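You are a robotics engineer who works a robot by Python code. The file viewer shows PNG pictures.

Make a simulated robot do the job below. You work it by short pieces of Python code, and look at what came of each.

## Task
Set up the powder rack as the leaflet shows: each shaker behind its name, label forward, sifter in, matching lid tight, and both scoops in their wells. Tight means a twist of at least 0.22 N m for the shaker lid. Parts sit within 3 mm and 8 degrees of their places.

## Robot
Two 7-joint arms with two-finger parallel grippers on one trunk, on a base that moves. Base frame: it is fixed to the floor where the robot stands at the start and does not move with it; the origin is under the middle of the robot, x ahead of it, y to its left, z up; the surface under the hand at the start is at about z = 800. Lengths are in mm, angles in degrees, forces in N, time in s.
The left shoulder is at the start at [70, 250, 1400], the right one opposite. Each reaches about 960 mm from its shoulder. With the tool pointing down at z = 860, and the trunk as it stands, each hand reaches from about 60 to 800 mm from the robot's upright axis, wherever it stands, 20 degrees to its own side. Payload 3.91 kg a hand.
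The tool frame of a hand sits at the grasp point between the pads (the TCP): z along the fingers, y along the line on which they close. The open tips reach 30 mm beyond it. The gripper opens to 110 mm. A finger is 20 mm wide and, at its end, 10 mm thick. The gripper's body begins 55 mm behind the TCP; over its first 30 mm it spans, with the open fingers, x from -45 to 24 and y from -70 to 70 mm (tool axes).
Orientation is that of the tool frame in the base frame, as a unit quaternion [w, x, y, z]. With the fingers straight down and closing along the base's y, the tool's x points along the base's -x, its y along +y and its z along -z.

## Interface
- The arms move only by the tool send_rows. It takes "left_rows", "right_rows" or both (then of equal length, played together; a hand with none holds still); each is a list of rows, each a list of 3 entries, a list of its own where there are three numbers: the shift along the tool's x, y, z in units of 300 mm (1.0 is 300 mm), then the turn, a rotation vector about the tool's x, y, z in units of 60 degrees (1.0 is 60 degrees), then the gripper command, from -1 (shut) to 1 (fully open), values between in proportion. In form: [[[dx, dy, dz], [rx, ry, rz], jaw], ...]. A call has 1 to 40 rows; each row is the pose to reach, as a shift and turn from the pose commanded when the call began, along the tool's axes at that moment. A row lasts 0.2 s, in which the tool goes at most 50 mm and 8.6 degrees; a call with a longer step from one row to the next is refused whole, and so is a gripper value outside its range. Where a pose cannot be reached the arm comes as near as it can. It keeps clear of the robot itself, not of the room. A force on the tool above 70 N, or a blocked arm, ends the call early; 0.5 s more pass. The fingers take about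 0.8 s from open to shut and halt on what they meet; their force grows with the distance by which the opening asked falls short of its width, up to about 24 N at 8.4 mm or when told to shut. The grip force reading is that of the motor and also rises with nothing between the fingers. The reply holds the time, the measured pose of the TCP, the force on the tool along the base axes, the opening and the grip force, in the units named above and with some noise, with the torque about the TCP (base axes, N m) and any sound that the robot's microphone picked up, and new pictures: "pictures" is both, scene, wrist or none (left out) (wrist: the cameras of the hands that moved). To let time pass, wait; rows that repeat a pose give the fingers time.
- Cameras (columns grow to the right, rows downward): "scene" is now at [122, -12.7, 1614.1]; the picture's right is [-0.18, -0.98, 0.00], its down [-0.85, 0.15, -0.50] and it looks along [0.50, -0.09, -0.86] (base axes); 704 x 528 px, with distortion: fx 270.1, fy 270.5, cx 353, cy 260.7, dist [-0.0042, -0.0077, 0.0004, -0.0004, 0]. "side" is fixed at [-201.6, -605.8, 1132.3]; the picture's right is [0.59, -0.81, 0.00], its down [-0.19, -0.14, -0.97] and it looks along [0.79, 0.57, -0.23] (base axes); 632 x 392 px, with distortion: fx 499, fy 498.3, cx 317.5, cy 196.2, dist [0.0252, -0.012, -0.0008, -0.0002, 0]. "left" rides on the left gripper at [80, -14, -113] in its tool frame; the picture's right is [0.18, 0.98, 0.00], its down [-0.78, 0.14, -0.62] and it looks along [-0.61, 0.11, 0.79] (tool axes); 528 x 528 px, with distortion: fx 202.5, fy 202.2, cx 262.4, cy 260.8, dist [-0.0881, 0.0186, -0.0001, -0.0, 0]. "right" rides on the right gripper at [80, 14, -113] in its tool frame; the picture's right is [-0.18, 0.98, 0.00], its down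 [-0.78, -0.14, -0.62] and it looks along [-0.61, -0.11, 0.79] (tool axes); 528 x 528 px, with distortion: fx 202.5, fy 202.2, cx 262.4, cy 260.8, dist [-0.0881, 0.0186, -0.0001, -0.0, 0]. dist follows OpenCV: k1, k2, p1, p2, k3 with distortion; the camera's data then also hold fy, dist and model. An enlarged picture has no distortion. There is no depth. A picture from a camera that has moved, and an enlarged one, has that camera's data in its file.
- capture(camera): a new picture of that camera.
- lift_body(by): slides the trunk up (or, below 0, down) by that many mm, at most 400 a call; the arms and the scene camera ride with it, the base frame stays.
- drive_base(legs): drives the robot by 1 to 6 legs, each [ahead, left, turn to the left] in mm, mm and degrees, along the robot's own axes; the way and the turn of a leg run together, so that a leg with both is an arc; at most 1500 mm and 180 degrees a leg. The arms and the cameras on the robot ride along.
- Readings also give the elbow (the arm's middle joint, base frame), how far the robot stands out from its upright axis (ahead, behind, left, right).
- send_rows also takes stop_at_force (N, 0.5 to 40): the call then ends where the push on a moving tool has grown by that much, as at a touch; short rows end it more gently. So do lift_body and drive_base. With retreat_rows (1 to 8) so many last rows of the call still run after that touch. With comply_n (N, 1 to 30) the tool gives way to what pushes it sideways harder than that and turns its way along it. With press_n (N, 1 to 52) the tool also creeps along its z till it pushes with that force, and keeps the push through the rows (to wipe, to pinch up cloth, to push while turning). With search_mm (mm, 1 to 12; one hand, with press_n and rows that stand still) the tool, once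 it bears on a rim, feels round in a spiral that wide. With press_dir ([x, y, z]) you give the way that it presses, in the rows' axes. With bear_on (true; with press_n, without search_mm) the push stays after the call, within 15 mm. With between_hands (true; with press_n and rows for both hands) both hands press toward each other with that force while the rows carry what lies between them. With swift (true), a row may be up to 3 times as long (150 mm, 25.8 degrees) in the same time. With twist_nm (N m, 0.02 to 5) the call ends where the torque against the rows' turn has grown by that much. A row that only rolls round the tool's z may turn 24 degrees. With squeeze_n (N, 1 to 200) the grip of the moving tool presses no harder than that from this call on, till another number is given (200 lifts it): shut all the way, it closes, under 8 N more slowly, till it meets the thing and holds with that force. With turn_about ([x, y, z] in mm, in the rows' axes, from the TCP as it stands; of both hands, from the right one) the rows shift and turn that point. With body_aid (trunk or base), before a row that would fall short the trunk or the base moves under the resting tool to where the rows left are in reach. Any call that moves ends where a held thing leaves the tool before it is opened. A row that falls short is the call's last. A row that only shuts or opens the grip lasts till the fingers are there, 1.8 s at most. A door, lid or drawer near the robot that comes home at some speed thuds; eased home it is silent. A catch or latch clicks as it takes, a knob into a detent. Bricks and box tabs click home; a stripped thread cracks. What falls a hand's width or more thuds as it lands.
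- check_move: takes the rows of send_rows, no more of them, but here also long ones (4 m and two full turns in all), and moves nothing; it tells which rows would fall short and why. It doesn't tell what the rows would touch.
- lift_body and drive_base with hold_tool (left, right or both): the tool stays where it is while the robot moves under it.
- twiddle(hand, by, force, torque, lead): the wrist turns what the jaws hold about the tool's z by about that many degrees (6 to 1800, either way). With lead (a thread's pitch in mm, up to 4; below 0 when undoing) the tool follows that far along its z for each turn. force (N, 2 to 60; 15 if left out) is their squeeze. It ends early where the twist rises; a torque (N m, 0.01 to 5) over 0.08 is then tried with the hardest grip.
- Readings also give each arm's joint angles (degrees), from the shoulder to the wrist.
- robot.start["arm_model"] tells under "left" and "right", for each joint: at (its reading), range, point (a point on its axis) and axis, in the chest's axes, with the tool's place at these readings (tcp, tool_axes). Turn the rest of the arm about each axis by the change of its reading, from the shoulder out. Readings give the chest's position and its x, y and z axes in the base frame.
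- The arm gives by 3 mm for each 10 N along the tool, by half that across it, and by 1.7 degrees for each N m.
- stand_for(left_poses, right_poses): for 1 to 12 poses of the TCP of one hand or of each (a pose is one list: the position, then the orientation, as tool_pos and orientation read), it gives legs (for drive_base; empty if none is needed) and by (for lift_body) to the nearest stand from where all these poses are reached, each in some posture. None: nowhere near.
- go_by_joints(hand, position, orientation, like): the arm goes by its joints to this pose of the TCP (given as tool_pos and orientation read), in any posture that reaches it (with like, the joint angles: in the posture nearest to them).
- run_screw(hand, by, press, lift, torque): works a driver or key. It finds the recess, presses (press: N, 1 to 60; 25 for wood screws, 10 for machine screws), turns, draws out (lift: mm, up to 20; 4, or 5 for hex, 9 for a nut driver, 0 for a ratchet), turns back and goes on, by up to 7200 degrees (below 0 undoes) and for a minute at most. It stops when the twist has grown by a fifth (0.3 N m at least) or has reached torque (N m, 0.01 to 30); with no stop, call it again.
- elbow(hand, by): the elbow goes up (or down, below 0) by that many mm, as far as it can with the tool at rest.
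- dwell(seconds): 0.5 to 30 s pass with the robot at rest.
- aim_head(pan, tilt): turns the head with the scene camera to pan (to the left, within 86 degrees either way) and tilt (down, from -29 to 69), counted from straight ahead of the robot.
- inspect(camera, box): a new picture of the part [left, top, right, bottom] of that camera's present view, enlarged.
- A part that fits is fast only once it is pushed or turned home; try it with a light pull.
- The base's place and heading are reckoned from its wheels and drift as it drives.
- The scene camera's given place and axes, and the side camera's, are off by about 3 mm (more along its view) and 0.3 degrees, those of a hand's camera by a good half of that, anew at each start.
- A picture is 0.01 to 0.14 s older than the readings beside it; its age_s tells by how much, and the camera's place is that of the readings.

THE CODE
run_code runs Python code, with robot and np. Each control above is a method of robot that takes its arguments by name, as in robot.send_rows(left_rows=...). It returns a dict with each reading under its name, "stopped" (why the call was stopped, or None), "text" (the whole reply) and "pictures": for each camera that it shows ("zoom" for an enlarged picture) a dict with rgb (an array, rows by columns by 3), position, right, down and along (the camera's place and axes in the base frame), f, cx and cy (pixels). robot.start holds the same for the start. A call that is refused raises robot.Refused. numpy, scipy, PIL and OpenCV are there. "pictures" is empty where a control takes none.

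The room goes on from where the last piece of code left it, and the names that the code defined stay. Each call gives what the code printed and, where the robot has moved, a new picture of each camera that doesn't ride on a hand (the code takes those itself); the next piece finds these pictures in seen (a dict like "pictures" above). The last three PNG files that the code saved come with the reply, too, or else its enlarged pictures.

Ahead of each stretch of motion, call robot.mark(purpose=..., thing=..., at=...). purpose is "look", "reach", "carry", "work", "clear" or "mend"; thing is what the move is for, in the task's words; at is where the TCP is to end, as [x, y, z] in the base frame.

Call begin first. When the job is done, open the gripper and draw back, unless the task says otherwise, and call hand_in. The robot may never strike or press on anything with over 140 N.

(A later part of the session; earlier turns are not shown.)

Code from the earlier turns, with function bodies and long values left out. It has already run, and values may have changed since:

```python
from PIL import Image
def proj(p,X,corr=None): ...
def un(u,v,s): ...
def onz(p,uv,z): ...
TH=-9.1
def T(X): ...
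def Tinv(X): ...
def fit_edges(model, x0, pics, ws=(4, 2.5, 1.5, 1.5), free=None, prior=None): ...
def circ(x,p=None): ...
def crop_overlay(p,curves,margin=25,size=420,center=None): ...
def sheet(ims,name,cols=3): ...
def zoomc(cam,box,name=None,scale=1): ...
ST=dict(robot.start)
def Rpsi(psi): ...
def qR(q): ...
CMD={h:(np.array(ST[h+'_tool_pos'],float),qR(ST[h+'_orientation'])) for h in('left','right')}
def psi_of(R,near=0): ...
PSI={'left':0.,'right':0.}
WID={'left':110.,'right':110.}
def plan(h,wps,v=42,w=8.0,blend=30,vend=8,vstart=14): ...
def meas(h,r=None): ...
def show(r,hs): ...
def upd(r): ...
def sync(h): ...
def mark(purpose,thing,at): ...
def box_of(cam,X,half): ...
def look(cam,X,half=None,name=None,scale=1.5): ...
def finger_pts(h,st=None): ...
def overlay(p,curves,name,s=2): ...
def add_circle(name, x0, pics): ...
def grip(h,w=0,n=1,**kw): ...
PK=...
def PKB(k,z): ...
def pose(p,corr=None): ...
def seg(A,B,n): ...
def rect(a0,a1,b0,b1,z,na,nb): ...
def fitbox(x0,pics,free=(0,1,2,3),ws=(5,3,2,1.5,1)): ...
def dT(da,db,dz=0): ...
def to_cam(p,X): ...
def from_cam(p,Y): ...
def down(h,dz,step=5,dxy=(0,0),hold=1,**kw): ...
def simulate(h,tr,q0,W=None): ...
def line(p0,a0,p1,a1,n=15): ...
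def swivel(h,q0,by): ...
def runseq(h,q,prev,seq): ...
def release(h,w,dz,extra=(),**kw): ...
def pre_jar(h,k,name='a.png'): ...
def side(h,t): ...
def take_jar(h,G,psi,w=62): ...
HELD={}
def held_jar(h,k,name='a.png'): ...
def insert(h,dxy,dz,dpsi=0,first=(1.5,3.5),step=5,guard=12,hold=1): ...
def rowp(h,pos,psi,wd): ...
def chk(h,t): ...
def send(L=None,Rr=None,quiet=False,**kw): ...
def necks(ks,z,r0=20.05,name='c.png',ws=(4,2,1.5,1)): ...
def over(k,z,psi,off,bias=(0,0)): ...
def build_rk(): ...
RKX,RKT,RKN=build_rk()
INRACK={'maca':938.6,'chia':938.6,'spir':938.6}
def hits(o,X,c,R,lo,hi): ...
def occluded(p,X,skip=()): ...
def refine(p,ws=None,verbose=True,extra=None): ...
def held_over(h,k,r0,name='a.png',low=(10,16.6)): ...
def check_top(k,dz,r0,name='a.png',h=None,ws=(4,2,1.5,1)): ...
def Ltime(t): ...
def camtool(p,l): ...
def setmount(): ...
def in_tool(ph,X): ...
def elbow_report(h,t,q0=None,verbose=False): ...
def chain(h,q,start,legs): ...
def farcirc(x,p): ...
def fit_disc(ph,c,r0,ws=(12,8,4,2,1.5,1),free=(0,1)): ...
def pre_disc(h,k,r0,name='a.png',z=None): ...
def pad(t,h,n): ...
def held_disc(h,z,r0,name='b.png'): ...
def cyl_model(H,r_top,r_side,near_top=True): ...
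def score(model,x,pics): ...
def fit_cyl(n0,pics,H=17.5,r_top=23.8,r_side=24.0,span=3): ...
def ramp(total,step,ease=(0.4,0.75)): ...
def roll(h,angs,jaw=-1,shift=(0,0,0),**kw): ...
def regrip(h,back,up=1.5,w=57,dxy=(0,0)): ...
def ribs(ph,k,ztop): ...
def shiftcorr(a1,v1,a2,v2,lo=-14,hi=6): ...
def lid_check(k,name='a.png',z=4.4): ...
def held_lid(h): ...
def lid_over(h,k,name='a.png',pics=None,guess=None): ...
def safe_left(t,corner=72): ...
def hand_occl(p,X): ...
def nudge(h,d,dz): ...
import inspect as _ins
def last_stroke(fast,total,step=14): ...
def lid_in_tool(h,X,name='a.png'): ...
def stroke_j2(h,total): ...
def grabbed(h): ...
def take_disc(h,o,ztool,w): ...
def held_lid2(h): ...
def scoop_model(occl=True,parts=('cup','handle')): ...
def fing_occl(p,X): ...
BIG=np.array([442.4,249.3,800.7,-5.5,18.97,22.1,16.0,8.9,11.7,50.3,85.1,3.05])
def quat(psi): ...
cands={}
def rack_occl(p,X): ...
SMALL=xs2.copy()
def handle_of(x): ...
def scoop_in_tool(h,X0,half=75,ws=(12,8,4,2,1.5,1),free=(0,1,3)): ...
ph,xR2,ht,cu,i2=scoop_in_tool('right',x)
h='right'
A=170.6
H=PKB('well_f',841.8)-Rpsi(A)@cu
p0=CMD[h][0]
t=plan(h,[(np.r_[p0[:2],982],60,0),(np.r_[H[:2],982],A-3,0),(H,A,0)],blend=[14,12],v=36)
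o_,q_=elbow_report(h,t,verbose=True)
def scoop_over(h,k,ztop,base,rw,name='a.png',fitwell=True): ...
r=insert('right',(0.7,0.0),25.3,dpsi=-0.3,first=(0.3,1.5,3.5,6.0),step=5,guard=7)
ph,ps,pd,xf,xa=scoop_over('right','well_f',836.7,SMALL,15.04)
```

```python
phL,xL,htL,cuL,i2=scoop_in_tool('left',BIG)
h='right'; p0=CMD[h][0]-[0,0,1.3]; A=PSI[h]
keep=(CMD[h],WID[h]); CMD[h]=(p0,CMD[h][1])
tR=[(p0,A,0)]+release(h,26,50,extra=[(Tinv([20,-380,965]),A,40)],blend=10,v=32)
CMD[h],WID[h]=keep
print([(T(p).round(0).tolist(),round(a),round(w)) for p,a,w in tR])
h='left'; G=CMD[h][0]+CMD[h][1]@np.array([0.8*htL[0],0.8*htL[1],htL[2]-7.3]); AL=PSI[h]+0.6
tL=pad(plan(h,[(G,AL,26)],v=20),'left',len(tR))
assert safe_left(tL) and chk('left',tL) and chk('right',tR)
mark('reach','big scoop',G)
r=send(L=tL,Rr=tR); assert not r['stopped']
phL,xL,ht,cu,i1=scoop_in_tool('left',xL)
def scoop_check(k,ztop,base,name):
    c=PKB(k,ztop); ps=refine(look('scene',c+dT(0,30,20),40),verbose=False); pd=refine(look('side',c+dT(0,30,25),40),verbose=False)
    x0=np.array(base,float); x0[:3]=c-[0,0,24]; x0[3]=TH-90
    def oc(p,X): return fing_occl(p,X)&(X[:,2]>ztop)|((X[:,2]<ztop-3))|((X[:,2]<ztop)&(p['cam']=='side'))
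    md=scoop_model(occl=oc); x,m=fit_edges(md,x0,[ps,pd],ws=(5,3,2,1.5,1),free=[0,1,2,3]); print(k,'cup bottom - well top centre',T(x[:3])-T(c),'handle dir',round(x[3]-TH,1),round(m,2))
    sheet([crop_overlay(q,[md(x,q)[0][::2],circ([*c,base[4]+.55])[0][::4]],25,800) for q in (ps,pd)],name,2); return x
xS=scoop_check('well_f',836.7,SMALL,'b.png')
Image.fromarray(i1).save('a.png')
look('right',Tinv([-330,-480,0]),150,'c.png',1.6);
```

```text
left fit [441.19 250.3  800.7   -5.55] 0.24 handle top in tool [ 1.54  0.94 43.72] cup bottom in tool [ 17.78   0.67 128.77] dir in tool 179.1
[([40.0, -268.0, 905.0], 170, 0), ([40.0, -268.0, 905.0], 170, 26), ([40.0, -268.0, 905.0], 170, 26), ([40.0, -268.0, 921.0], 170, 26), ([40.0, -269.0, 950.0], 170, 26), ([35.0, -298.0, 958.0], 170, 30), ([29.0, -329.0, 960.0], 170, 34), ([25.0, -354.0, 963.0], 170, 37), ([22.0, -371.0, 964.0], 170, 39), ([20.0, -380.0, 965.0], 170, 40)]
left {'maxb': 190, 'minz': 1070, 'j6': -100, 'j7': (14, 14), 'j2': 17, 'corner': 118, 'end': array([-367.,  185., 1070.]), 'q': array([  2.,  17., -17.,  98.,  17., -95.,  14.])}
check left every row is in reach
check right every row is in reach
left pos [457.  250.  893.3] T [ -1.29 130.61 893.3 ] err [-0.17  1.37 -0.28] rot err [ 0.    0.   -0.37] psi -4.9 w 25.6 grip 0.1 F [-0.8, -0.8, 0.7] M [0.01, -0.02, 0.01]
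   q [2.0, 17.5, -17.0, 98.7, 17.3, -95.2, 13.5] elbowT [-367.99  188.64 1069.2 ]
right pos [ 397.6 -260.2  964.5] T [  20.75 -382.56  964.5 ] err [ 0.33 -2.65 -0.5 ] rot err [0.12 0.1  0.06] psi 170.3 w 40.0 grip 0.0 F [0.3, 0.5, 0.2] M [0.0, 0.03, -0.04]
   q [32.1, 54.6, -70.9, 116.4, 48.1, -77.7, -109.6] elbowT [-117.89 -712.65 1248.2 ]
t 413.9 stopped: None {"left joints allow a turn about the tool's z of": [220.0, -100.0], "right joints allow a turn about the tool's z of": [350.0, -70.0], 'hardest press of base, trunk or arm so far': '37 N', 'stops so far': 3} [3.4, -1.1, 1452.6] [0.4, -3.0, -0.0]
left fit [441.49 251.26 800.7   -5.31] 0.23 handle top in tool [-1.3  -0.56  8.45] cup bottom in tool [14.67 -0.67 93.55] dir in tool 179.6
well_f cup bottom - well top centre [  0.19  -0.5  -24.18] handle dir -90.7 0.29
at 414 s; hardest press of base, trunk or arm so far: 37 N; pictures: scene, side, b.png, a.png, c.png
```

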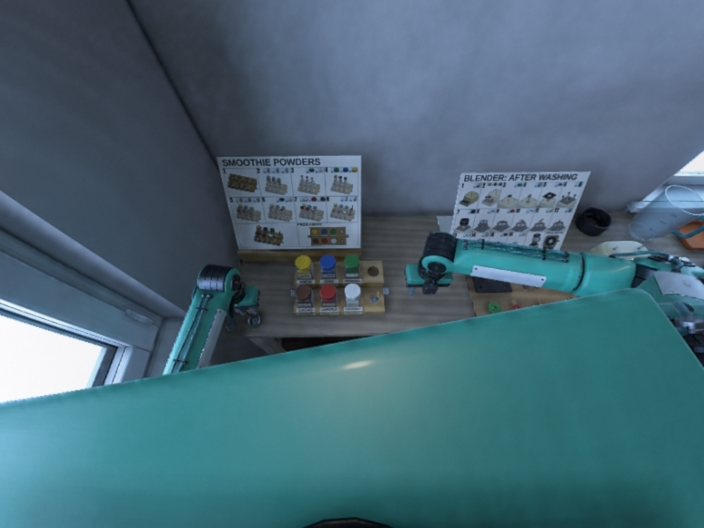

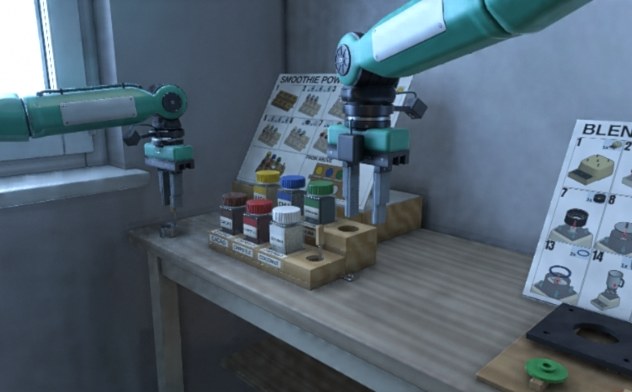

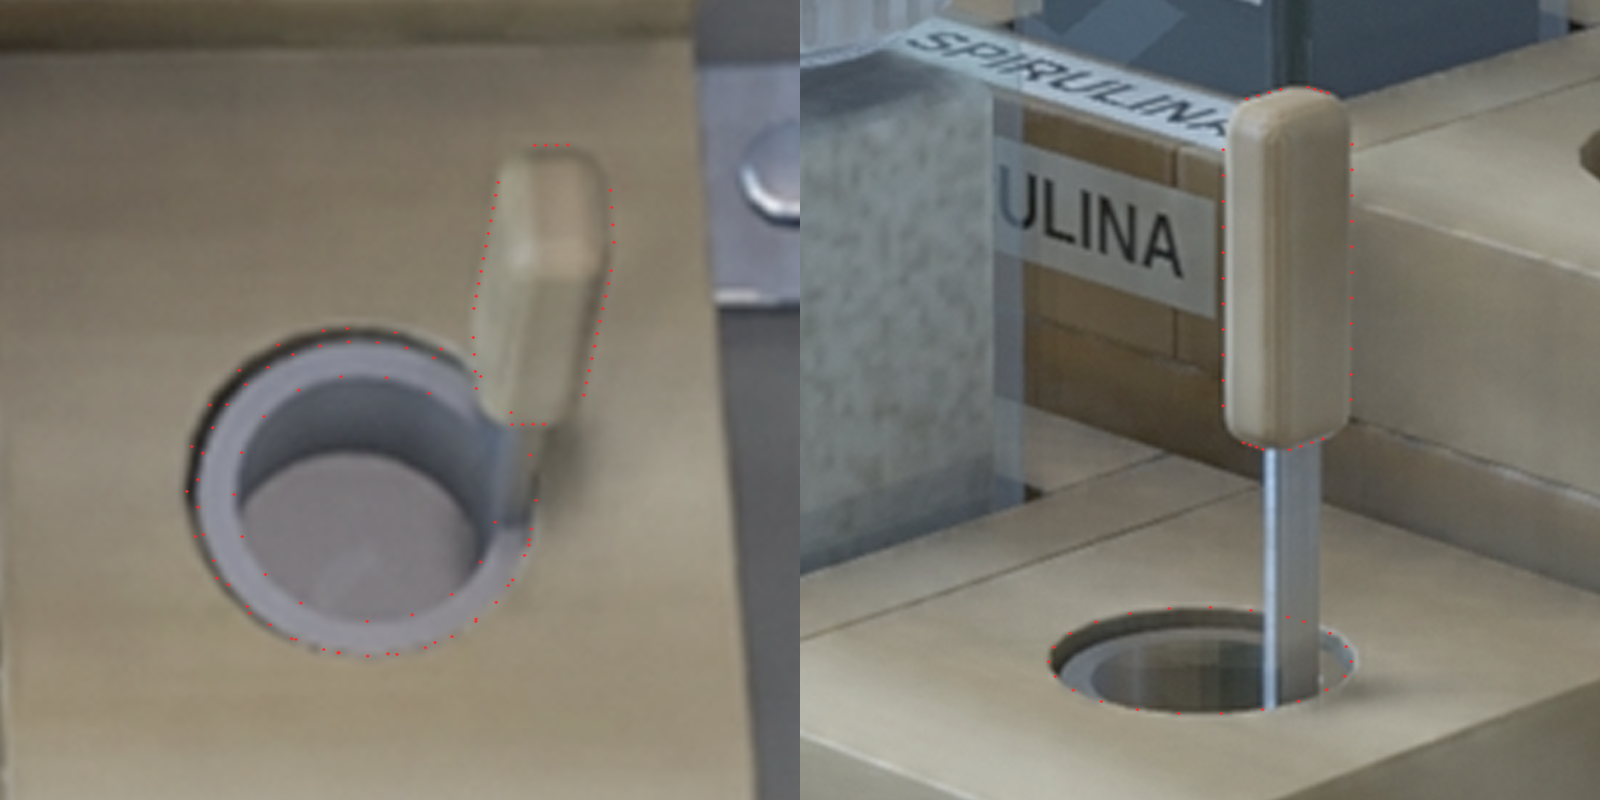

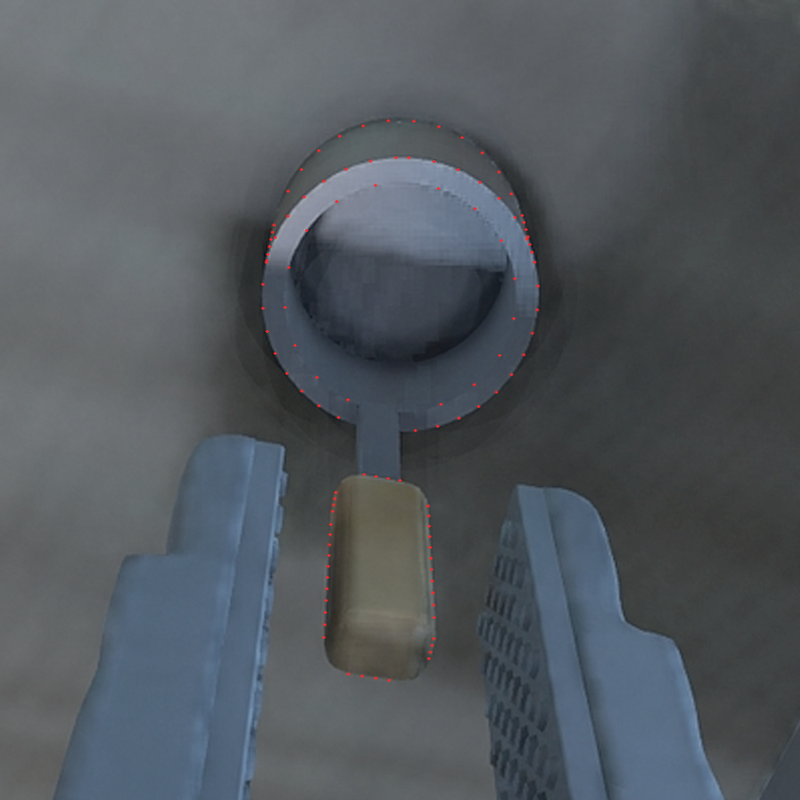

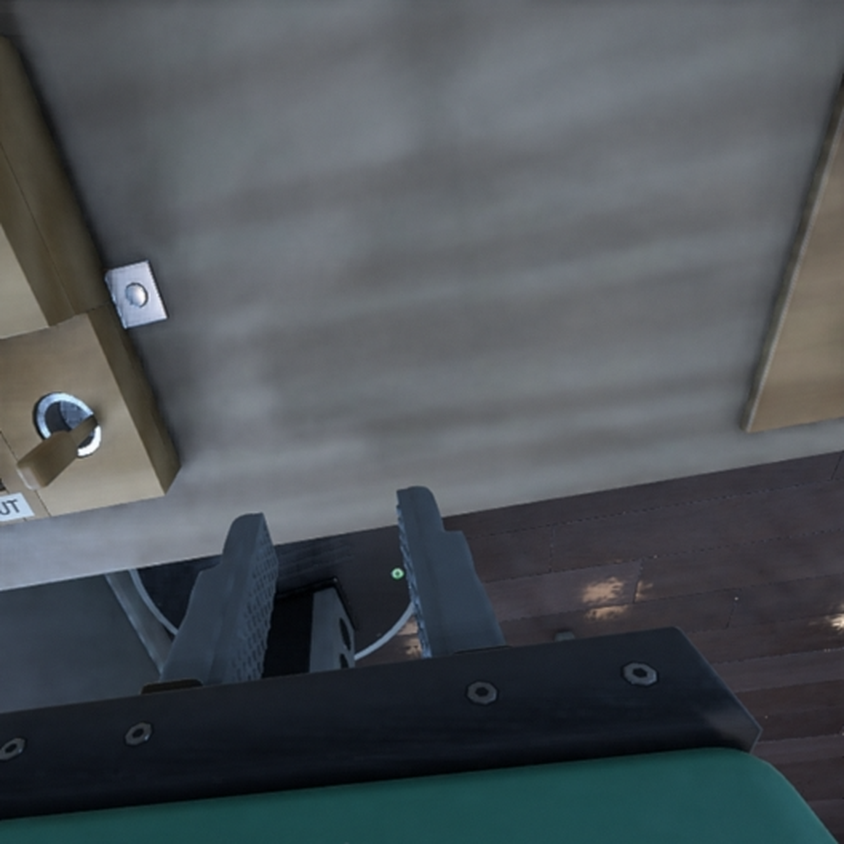

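```python
pf=look('right',Tinv([-330,-480,0]),150)
for uv in [(565,635),(470,520),(700,625),(840,460),(840,780),(415,600),(357,657),(135,572)]:
    X=onz(pf,un(*uv,1.6),0); print(uv,X.round(0),T(X).round(0))
step=dT(0,-180)
pz=look('right',onz(pf,un(540,600,1.6),0),60)
overlay(pz,[circ([0,0,0,290])[0],circ([step[0],step[1],0,290])[0]],'a.png',2)
print(step)
```

```text
(565, 635) [-631. -560.    0.] [-947. -841.    0.]
(470, 520) [-183. -380.    0.] [-534. -593.    0.]
(700, 625) [-719. -910.    0.] [ -979. -1200.     0.]
(840, 460) [ -312. -1163.     0.] [ -537. -1386.     0.]
(840, 780) [-1685. -1432.     0.] [-1850. -1869.     0.]
(415, 600) [-370. -199.    0.] [-747. -443.    0.]
(357, 657) [-514.   12.    0.] [-922. -258.    0.]
(135, 572) [-40. 447.   0.] [-524.  247.    0.]
[ -28.47 -177.73    0.  ]
at 414 s; hardest press of base, trunk or arm so far: 37 N; pictures: a.png
```

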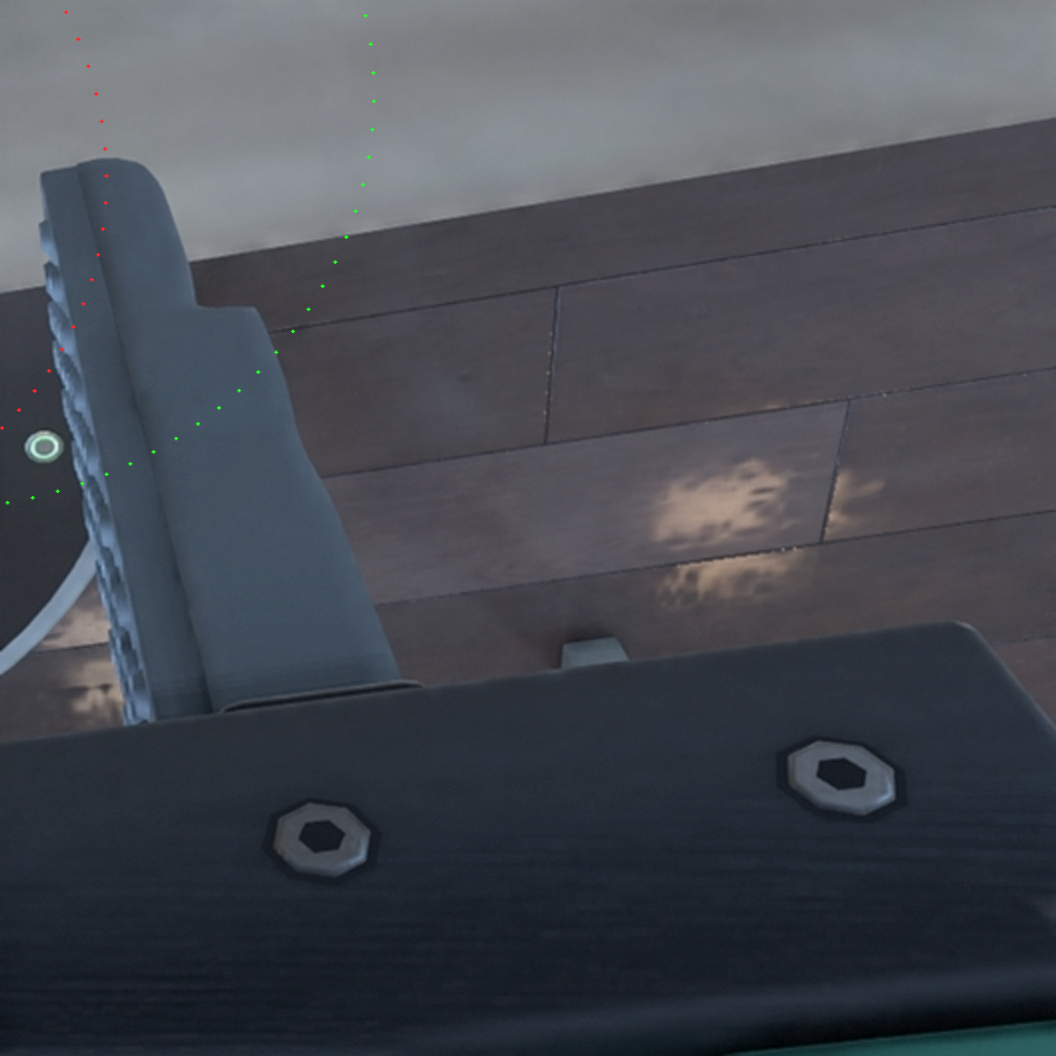

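```python
F=[circ([0,0,0,290])[0],circ([step[0],step[1],0,290])[0],circ([step[0],step[1],250,290])[0]]
def vis_curves(p,F):
    o,R=pose(p); return [c[((c-o)@R[:,2])>0.35*np.linalg.norm(c-o,axis=1)] for c in F]
overlay(cands['R0'],vis_curves(cands['R0'],F),'a.png',2)
pl=zoomc('left',[0,0,527,527]); overlay(pl,vis_curves(pl,F),'b.png',2)
```

```text
at 414 s; hardest press of base, trunk or arm so far: 37 N; pictures: a.png, b.png
```

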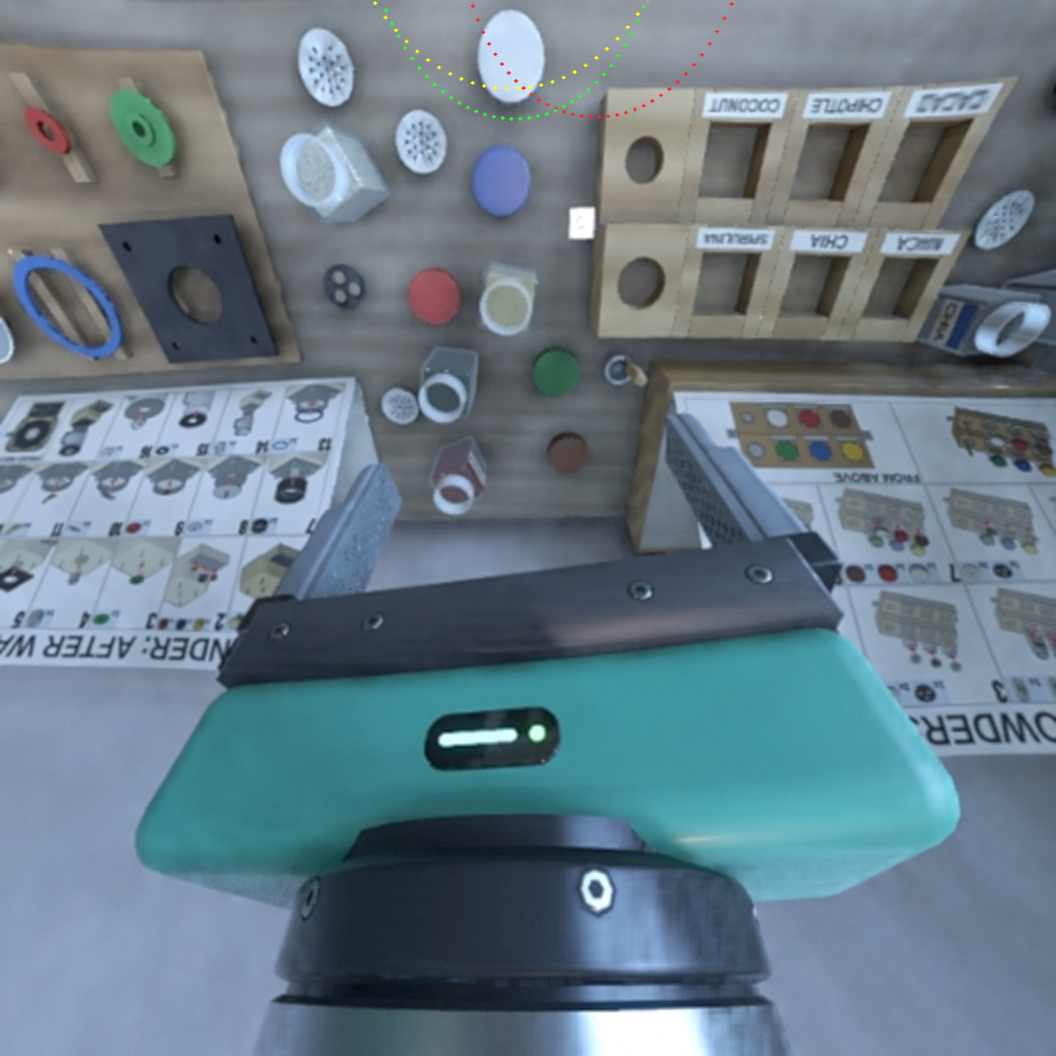

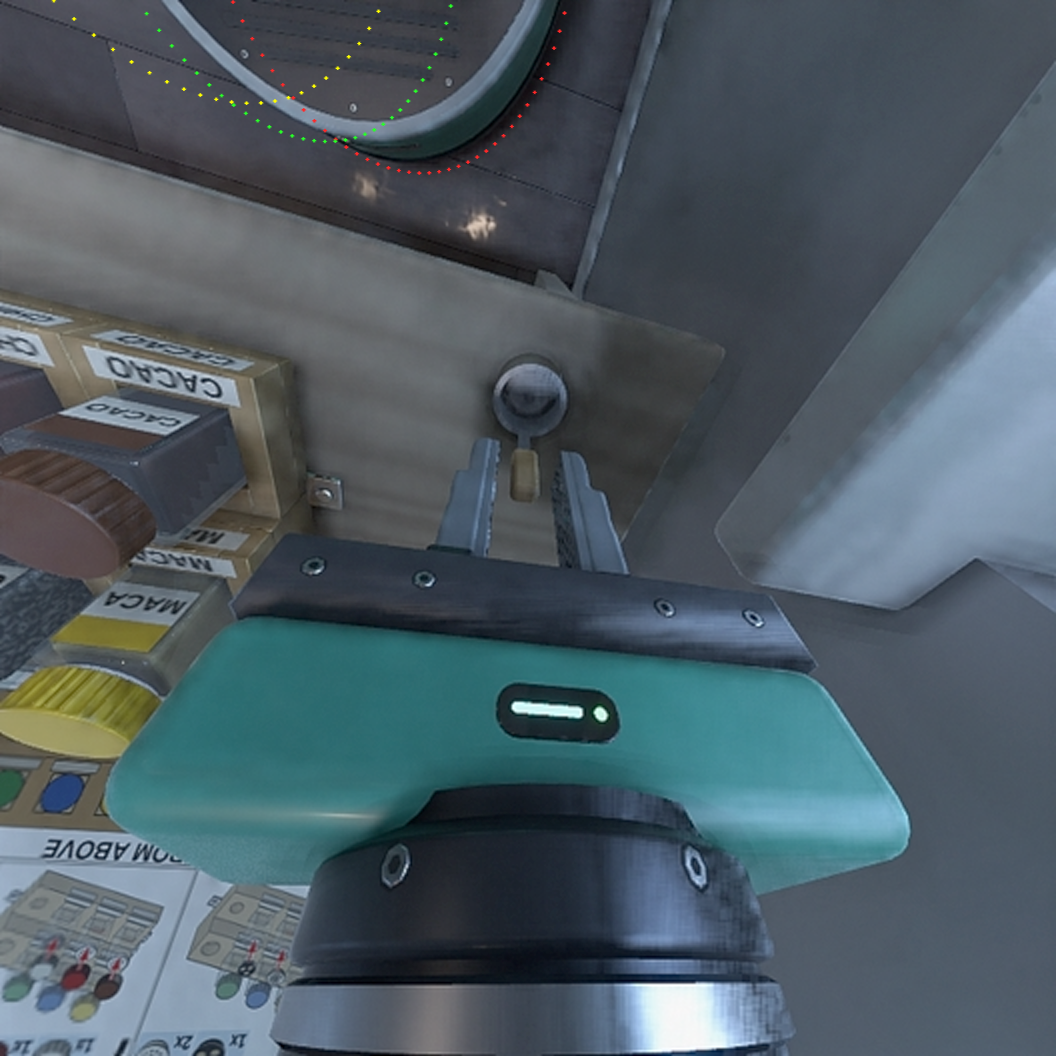

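```python
h='left'; G=CMD[h][0]+CMD[h][1]@np.array([-0.6,-0.45,0.6])
r=send(L=[(G,PSI[h],24),(G,PSI[h],0)]); assert 9<r['left_width']<12.5
phL,xL2,ht,cuB,i1=scoop_in_tool('left',xL); HELD[h]=(to_cam(phL,xL2[:3]),cuB,phL,xL2); DIRB=xL2[3]-psi_of(meas(h)[1],PSI[h])
Image.fromarray(i1).save('a.png')
t=plan(h,[(G+[0,0,25],PSI[h],0),(Tinv([-8,124,942]),PSI[h],0)],blend=15,v=25)
assert safe_left(t) and chk(h,t)
mark('carry','big scoop',Tinv([125.65,-275,940]))
r=send(L=t); assert not r['stopped']
X0=xL2.copy(); ph=look(h,meas(h)[0]-[0,0,50],75); X0[:3]=from_cam(ph,HELD[h][0])
ph,x,ht,cu,i1=scoop_in_tool('left',X0,ws=(4,3,2,2,1.5,1)); Image.fromarray(i1).save('b.png')
```

```text
left pos [459.6 250.1 891.6] T [  1.26 131.12 891.6 ] err [ 1.87  1.97 -1.38] rot err [ 0.11 -0.   -0.37] psi -4.9 w 10.8 grip 24.0 F [-0.1, 1.0, 0.7] M [0.0, -0.03, 0.02]
   q [2.2, 17.4, -17.1, 98.4, 17.2, -95.1, 13.5] elbowT [-366.47  189.29 1071.3 ]
t 414.7 stopped: None {"left joints allow a turn about the tool's z of": [220.0, -100.0], 'hardest press of base, trunk or arm so far': '37 N', 'stops so far': 3} [3.4, -0.4, 1453.0] [0.4, -3.0, -0.0]
left fit [442.02 250.15 800.7   -4.23] 0.27 handle top in tool [ 0.05 -0.23  6.55] cup bottom in tool [15.78 -0.8  91.7 ] dir in tool 177.9
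left {'maxb': 189, 'minz': 1071, 'j6': -102, 'j7': (14, 15), 'j2': 17, 'corner': 118, 'end': array([-368.,  189., 1072.]), 'q': array([   2.,   18.,  -16.,  105.,   18., -102.,   15.])}
check left every row is in reach
left pos [449.  245.4 941. ] T [ -8.46 124.8  941.  ] err [-0.33  0.87 -1.  ] rot err [ 0.12  0.11 -0.37] psi -4.9 w 10.8 grip 24.0 F [-0.9, 0.2, 0.1] M [0.01, -0.01, 0.02]
   q [2.2, 18.0, -16.3, 106.0, 18.3, -102.4, 15.2] elbowT [-366.51  192.73 1069.7 ]
t 415.9 stopped: None {"left joints allow a turn about the tool's z of": [230.0, -100.0], 'hardest press of base, trunk or arm so far': '37 N', 'stops so far': 3} [3.4, -0.4, 1453.0] [0.4, -3.0, -0.0]
left fit [434.69 247.11 849.1   -8.31] 0.3 handle top in tool [ 0.09 -1.31  6.55] cup bottom in tool [15.79 -0.73 91.7 ] dir in tool -177.9
at 416 s; hardest press of base, trunk or arm so far: 37 N; pictures: scene, side, a.png, b.png
```

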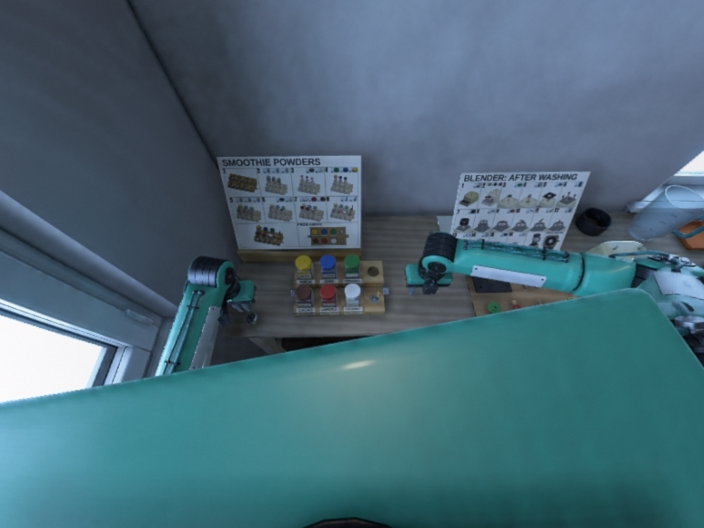

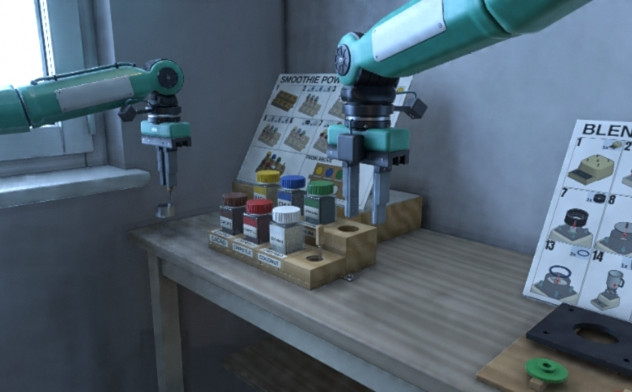

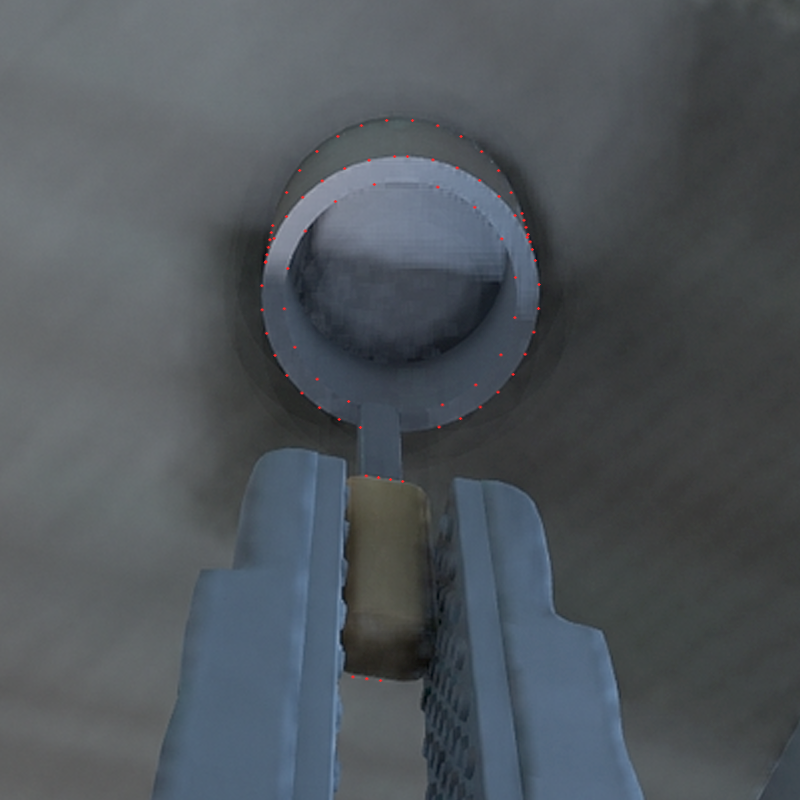

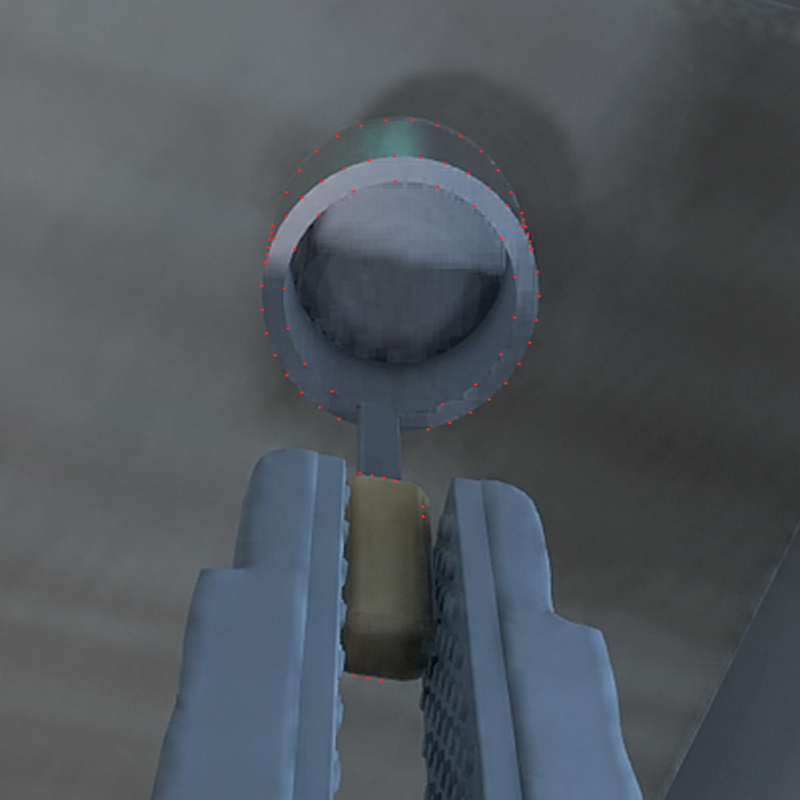

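```python
before={h:meas(h) for h in ('left','right')}; b0=np.array(ST['robot x, y, heading'])
r=robot.drive_base(legs=[[float(step[0]),float(step[1]),0.0]]); upd(r); print(r['text'])
b1=np.array(ST['robot x, y, heading']); print(b1-b0)
for h in ('left','right'):
    print(h,T(meas(h)[0]),meas(h)[0]-before[h][0])
```

```text
time_s: 418.0
left_tool_pos: [424.2, 67.1, 939.9]
left_orientation: [-0.001, 0.047, 0.999, 0.001]
left_wrist_force: [-0.2, -0.3, 0.0]
left_wrist_torque: [-0.02, -0.02, 0.0]
left_width: 10.8
left_grip_force: 24.5
left_joint angles: [2.1, 18.0, -16.3, 106.0, 18.2, -102.3, 15.2]
left_elbow: [76.3, 192.1, 1069.2]
right_tool_pos: [369.9, -438.5, 963.0]
right_orientation: [-0.001, 0.996, -0.085, -0.001]
right_wrist_force: [0.2, -0.1, -0.8]
right_wrist_torque: [0.01, -0.04, 0.05]
right_width: 40.0
right_grip_force: 0.0
right_joint angles: [32.0, 54.6, -70.9, 116.4, 48.1, -77.7, -109.6]
right_elbow: [179.9, -745.6, 1245.4]
trunk travel left (down, up): [-887.0, 53.0]
robot x, y, heading: [-28.6, -181.0, -0.1]
stands out: [502.0, 290.0, 441.0, 645.0]
chest position: [-23.7, -179.4, 1451.4]
chest axes: [[1.0, -0.0025, -0.0024], [0.0025, 1.0, 0.0008], [0.0024, -0.0008, 1.0]]
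head pan, tilt: [-10.3, 59.5]
hardest press of base, trunk or arm so far: 37 N
stops so far: 3
[ -29.  -178.    -0.1]
left [ -4.75 -55.18 939.9 ] [ -24.8 -178.3   -1.1]
right [  21.59 -563.    963.  ] [ -27.7 -178.3   -1.5]
at 418 s; hardest press of base, trunk or arm so far: 37 N; pictures: scene, side
```

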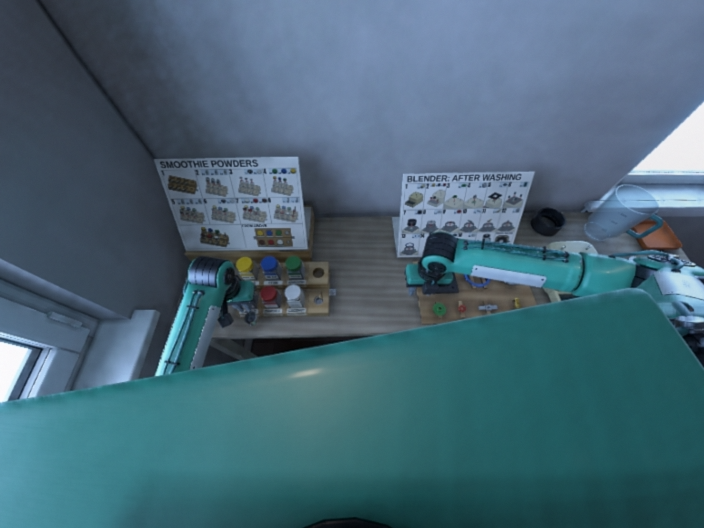

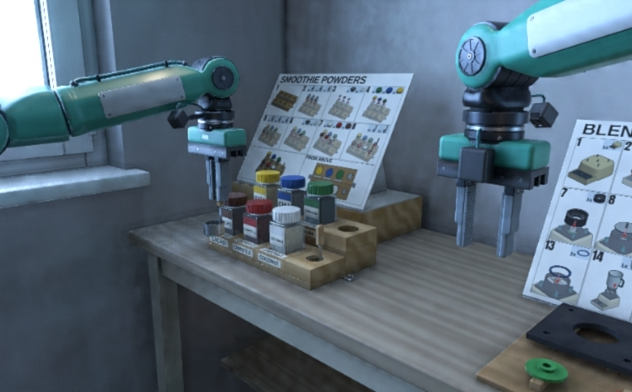

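```python
dxy=np.r_[(b1-b0)[:2],0]
for h in ('left','right'): CMD[h]=(CMD[h][0]+dxy,CMD[h][1])
S0=robot.capture(camera='scene')['pictures']['scene']; S0['cam']='scene'
src=_ins.getsource(refine).replace("np.array([1.5,1.5,1.5,.25,.25,.25]) if hand else np.array([.7,.7,.7,.05,.05,.05])","np.array([4,4,1.5,.25,.25,.35]) if hand else (np.array([4,4,.7,.05,.05,.3]) if p['cam']=='scene' else np.array([.7,.7,.7,.05,.05,.05]))").replace("((10,5,2.5,1.5) if hand else (3,2,1.5))","((14,10,5,2.5,1.5) if hand else ((10,6,3,2,1.5) if p['cam']=='scene' else (3,2,1.5)))")
exec(src)
c=Tinv([85,-200,850]); ps=refine(look('scene',c,44))
Wc=PKB('well_b',870.7)
x,m=fit_edges(circ,[*Wc,19.5],[ps],ws=(3,2,1.5,1),free=[0,1,3]); print('back well after registration',T(x[:3])-T(Wc),x[3],m)
uvw=proj(ps,Wc[None])[0]; fx=ps.pop('fix'); Wr=onz(ps,uvw,870.7); ps['fix']=fx; print('well in reckoned frame - true',T(Wr)-T(Wc)); ODO=np.r_[(Wr-Wc)[:2],0]
overlay(ps,[RKX[::3],circ(x)[0][::2]],'a.png',2)
h='left'; A=TH-90+0.3; H=Wc+ODO+[0,0,5.5]-Rpsi(A)@cuB; print(T(H))
t=plan(h,[(Tinv([-8,-165,990])+ODO,-55,0),(Tinv([20,-262,1018])+ODO,-82,0),(np.r_[H[:2],1018],A,0),(H,A,0)],blend=[50,35,18],v=36)
print(len(t),[(T(p).round(0).tolist(),round(a)) for p,a,w in t]); chk(h,t); elbow_report(h,t,verbose=True)
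for p_,a,w in t: 
    cb=T(p_+Rpsi(a)@cuB); print(cb.round(0).tolist(),end=' ')
```

```text
refine scene [-0.73 -0.32  0.23  0.02  0.01  0.01] n 262 inl 254 med 0.28
back well after registration [0.05 0.22 0.  ] 19.547921827200142 0.14973440341694938
well in reckoned frame - true [0.71 0.06 0.  ]
[ 127.25 -274.76  967.9 ]
16 [([-8.0, -64.0, 946.0], -9), ([-8.0, -78.0, 952.0], -15), ([-8.0, -96.0, 959.0], -23), ([-8.0, -113.0, 967.0], -31), ([-7.0, -131.0, 975.0], -39), ([-6.0, -150.0, 982.0], -47), ([-3.0, -171.0, 990.0], -55), ([2.0, -195.0, 998.0], -63), ([9.0, -223.0, 1007.0], -71), ([21.0, -249.0, 1014.0], -79), ([50.0, -265.0, 1018.0], -87), ([86.0, -270.0, 1018.0], -92), ([118.0, -274.0, 1016.0], -97), ([127.0, -275.0, 995.0], -99), ([127.0, -275.0, 977.0], -99), ([127.0, -275.0, 968.0], -99)]
check left every row is in reach
left {'maxb': 24, 'minz': 1071, 'j6': -110, 'j7': (-49, 14), 'j2': 7, 'corner': 293, 'end': array([-158.,  -41., 1128.]), 'q': array([ 34.,   7., -52.,  81.,  31., -97., -49.])}
[-24.0, -65.0, 854.0] [-24.0, -78.0, 860.0] [-24.0, -93.0, 868.0] [-23.0, -108.0, 875.0] [-22.0, -124.0, 883.0] [-19.0, -141.0, 891.0] [-15.0, -160.0, 899.0] [-8.0, -182.0, 907.0] [1.0, -209.0, 915.0] [15.0, -235.0, 922.0] [46.0, -250.0, 926.0] [83.0, -254.0, 926.0] [117.0, -258.0, 925.0] [126.0, -259.0, 903.0] [126.0, -259.0, 886.0] [126.0, -259.0, 876.0]
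at 418 s; hardest press of base, trunk or arm so far: 37 N; pictures: scene, side, a.png
```

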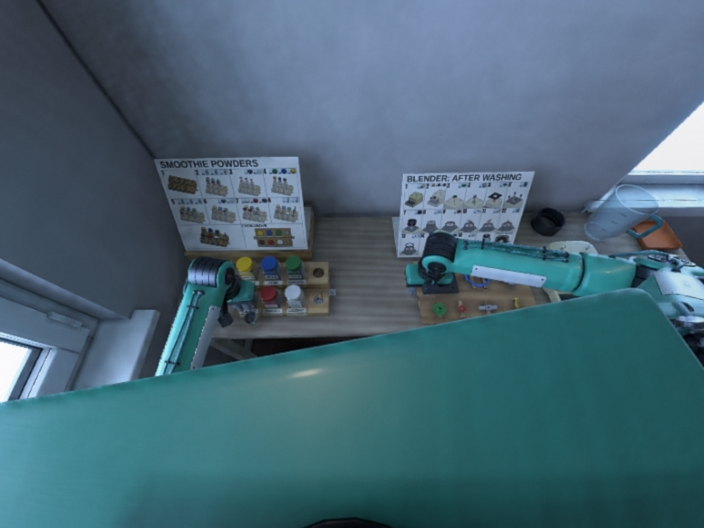

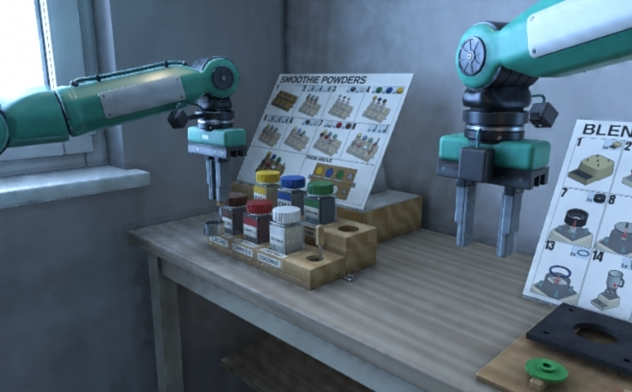

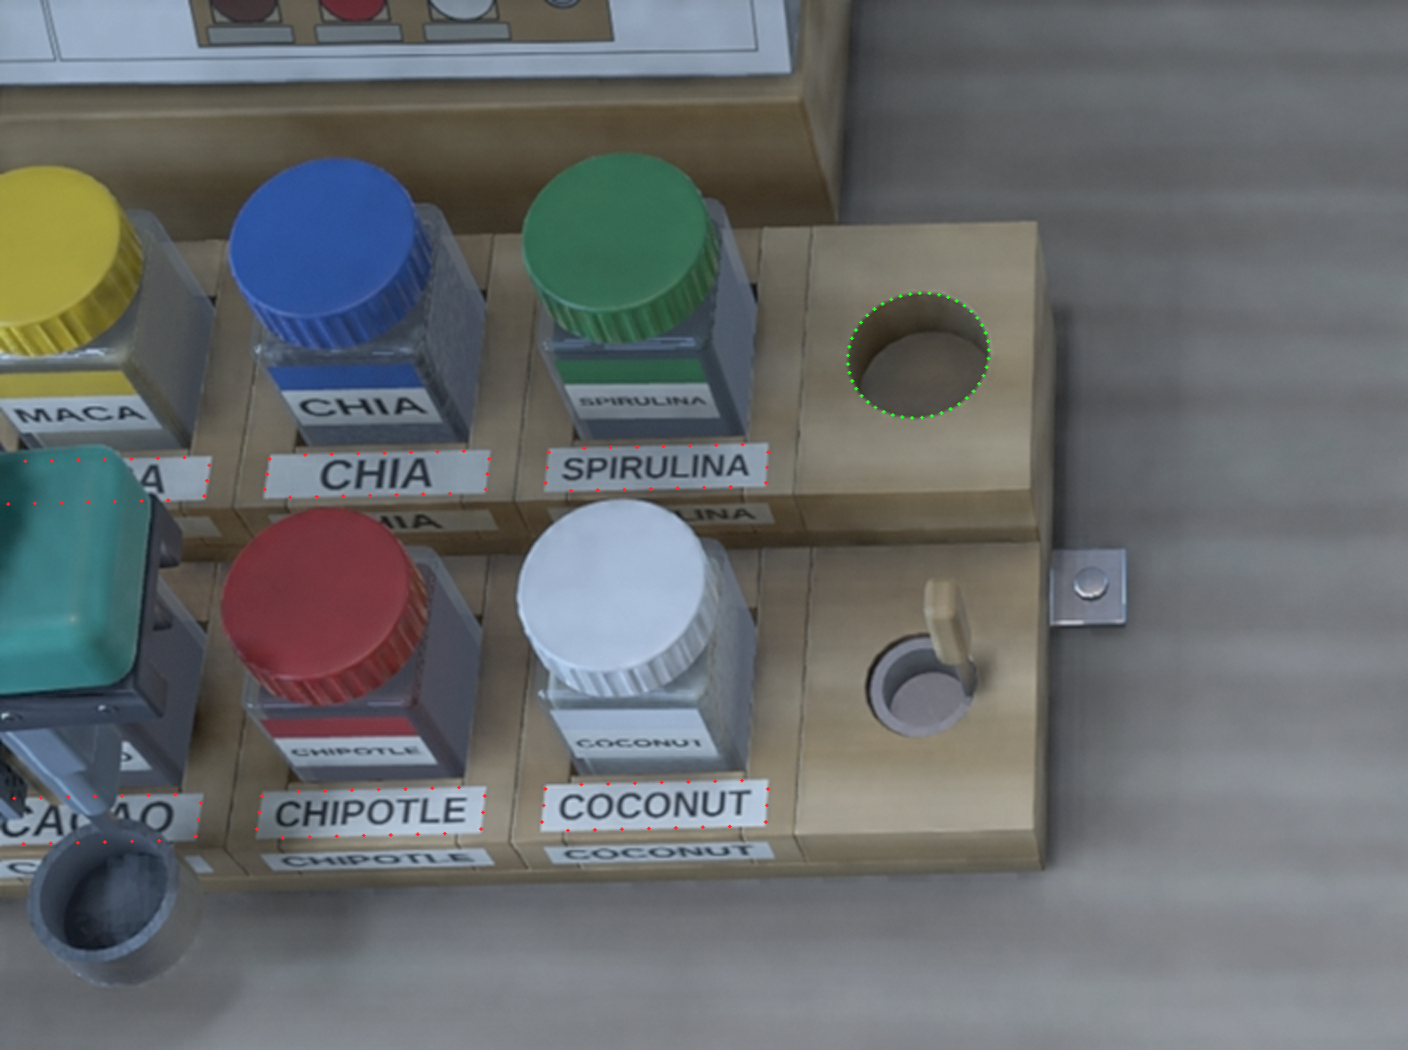

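```python
t=plan(h,[(Tinv([-14,-165,985])+ODO,-62,0),(Tinv([-4,-270,1012])+ODO,-86,0),(np.r_[H[:2],1012],A,0),(H,A,0)],blend=[50,30,18],v=36)
assert chk(h,t); o_,q_=elbow_report(h,t,verbose=True); assert o_['j2']>0 and o_['maxb']<120
dmin=1e9
for p_,a,w in t:
    cb=T(p_+Rpsi(a)@cuB)
    for k in ('cacao','chip','coco','spir'):
        dl=np.hypot(cb[0]-PK[k][0],cb[1]-PK[k][1])-43; dz=cb[2]-INRACK[k]; dmin=min(dmin,max(dl,dz))
print('least gap to a lid',dmin); assert dmin>10
r=send(L=t); assert not r['stopped']
ph,ps,pd,xf,xa=scoop_over('left','well_b',870.7,BIG,19.53)
```

```text
check left every row is in reach
left {'maxb': 32, 'minz': 1071, 'j6': -110, 'j7': (-49, 13), 'j2': 7, 'corner': 297, 'end': array([-159.,  -42., 1127.]), 'q': array([ 34.,   7., -52.,  81.,  30., -97., -49.])}
least gap to a lid 16.363896648154856
left pos [ 521.2 -171.   964.2] T [ 128.68 -274.94  964.2 ] err [ 1.39 -0.4  -3.7 ] rot err [ 0.25  0.06 -0.53] psi -98.8 w 10.8 grip 23.8 F [0.0, 0.8, 0.1] M [0.02, 0.03, -0.03]
   q [33.4, 7.2, -52.4, 81.6, 30.2, -97.4, -49.2] elbowT [-158.94  -41.59 1129.1 ]
t 421.8 stopped: None {"left joints allow a turn about the tool's z of": [140.0, -110.0], 'hardest press of base, trunk or arm so far': '37 N', 'stops so far': 3} [-22.1, -179.5, 1452.3] [-28.5, -180.8, -0.1]
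refine left [-1.76  0.12  0.03  0.    0.01  0.02] n 24 inl 24 med 0.19
refine scene [-1.16  0.88  0.37  0.01 -0.    0.03] n 157 inl 143 med 0.27
refine side [ 0.23 -0.24  0.05 -0.01 -0.   -0.02] n 24 inl 23 med 0.3
cup bottom by hand cam - well [-0.37 -2.26  2.43]
cup by fixed cams [ 0.8  -2.38  2.42] 0.61
all cams [-0.13 -2.07  2.52] handle dir -89.3 0.4
at 422 s; hardest press of base, trunk or arm so far: 37 N; pictures: scene, side, a.png
```

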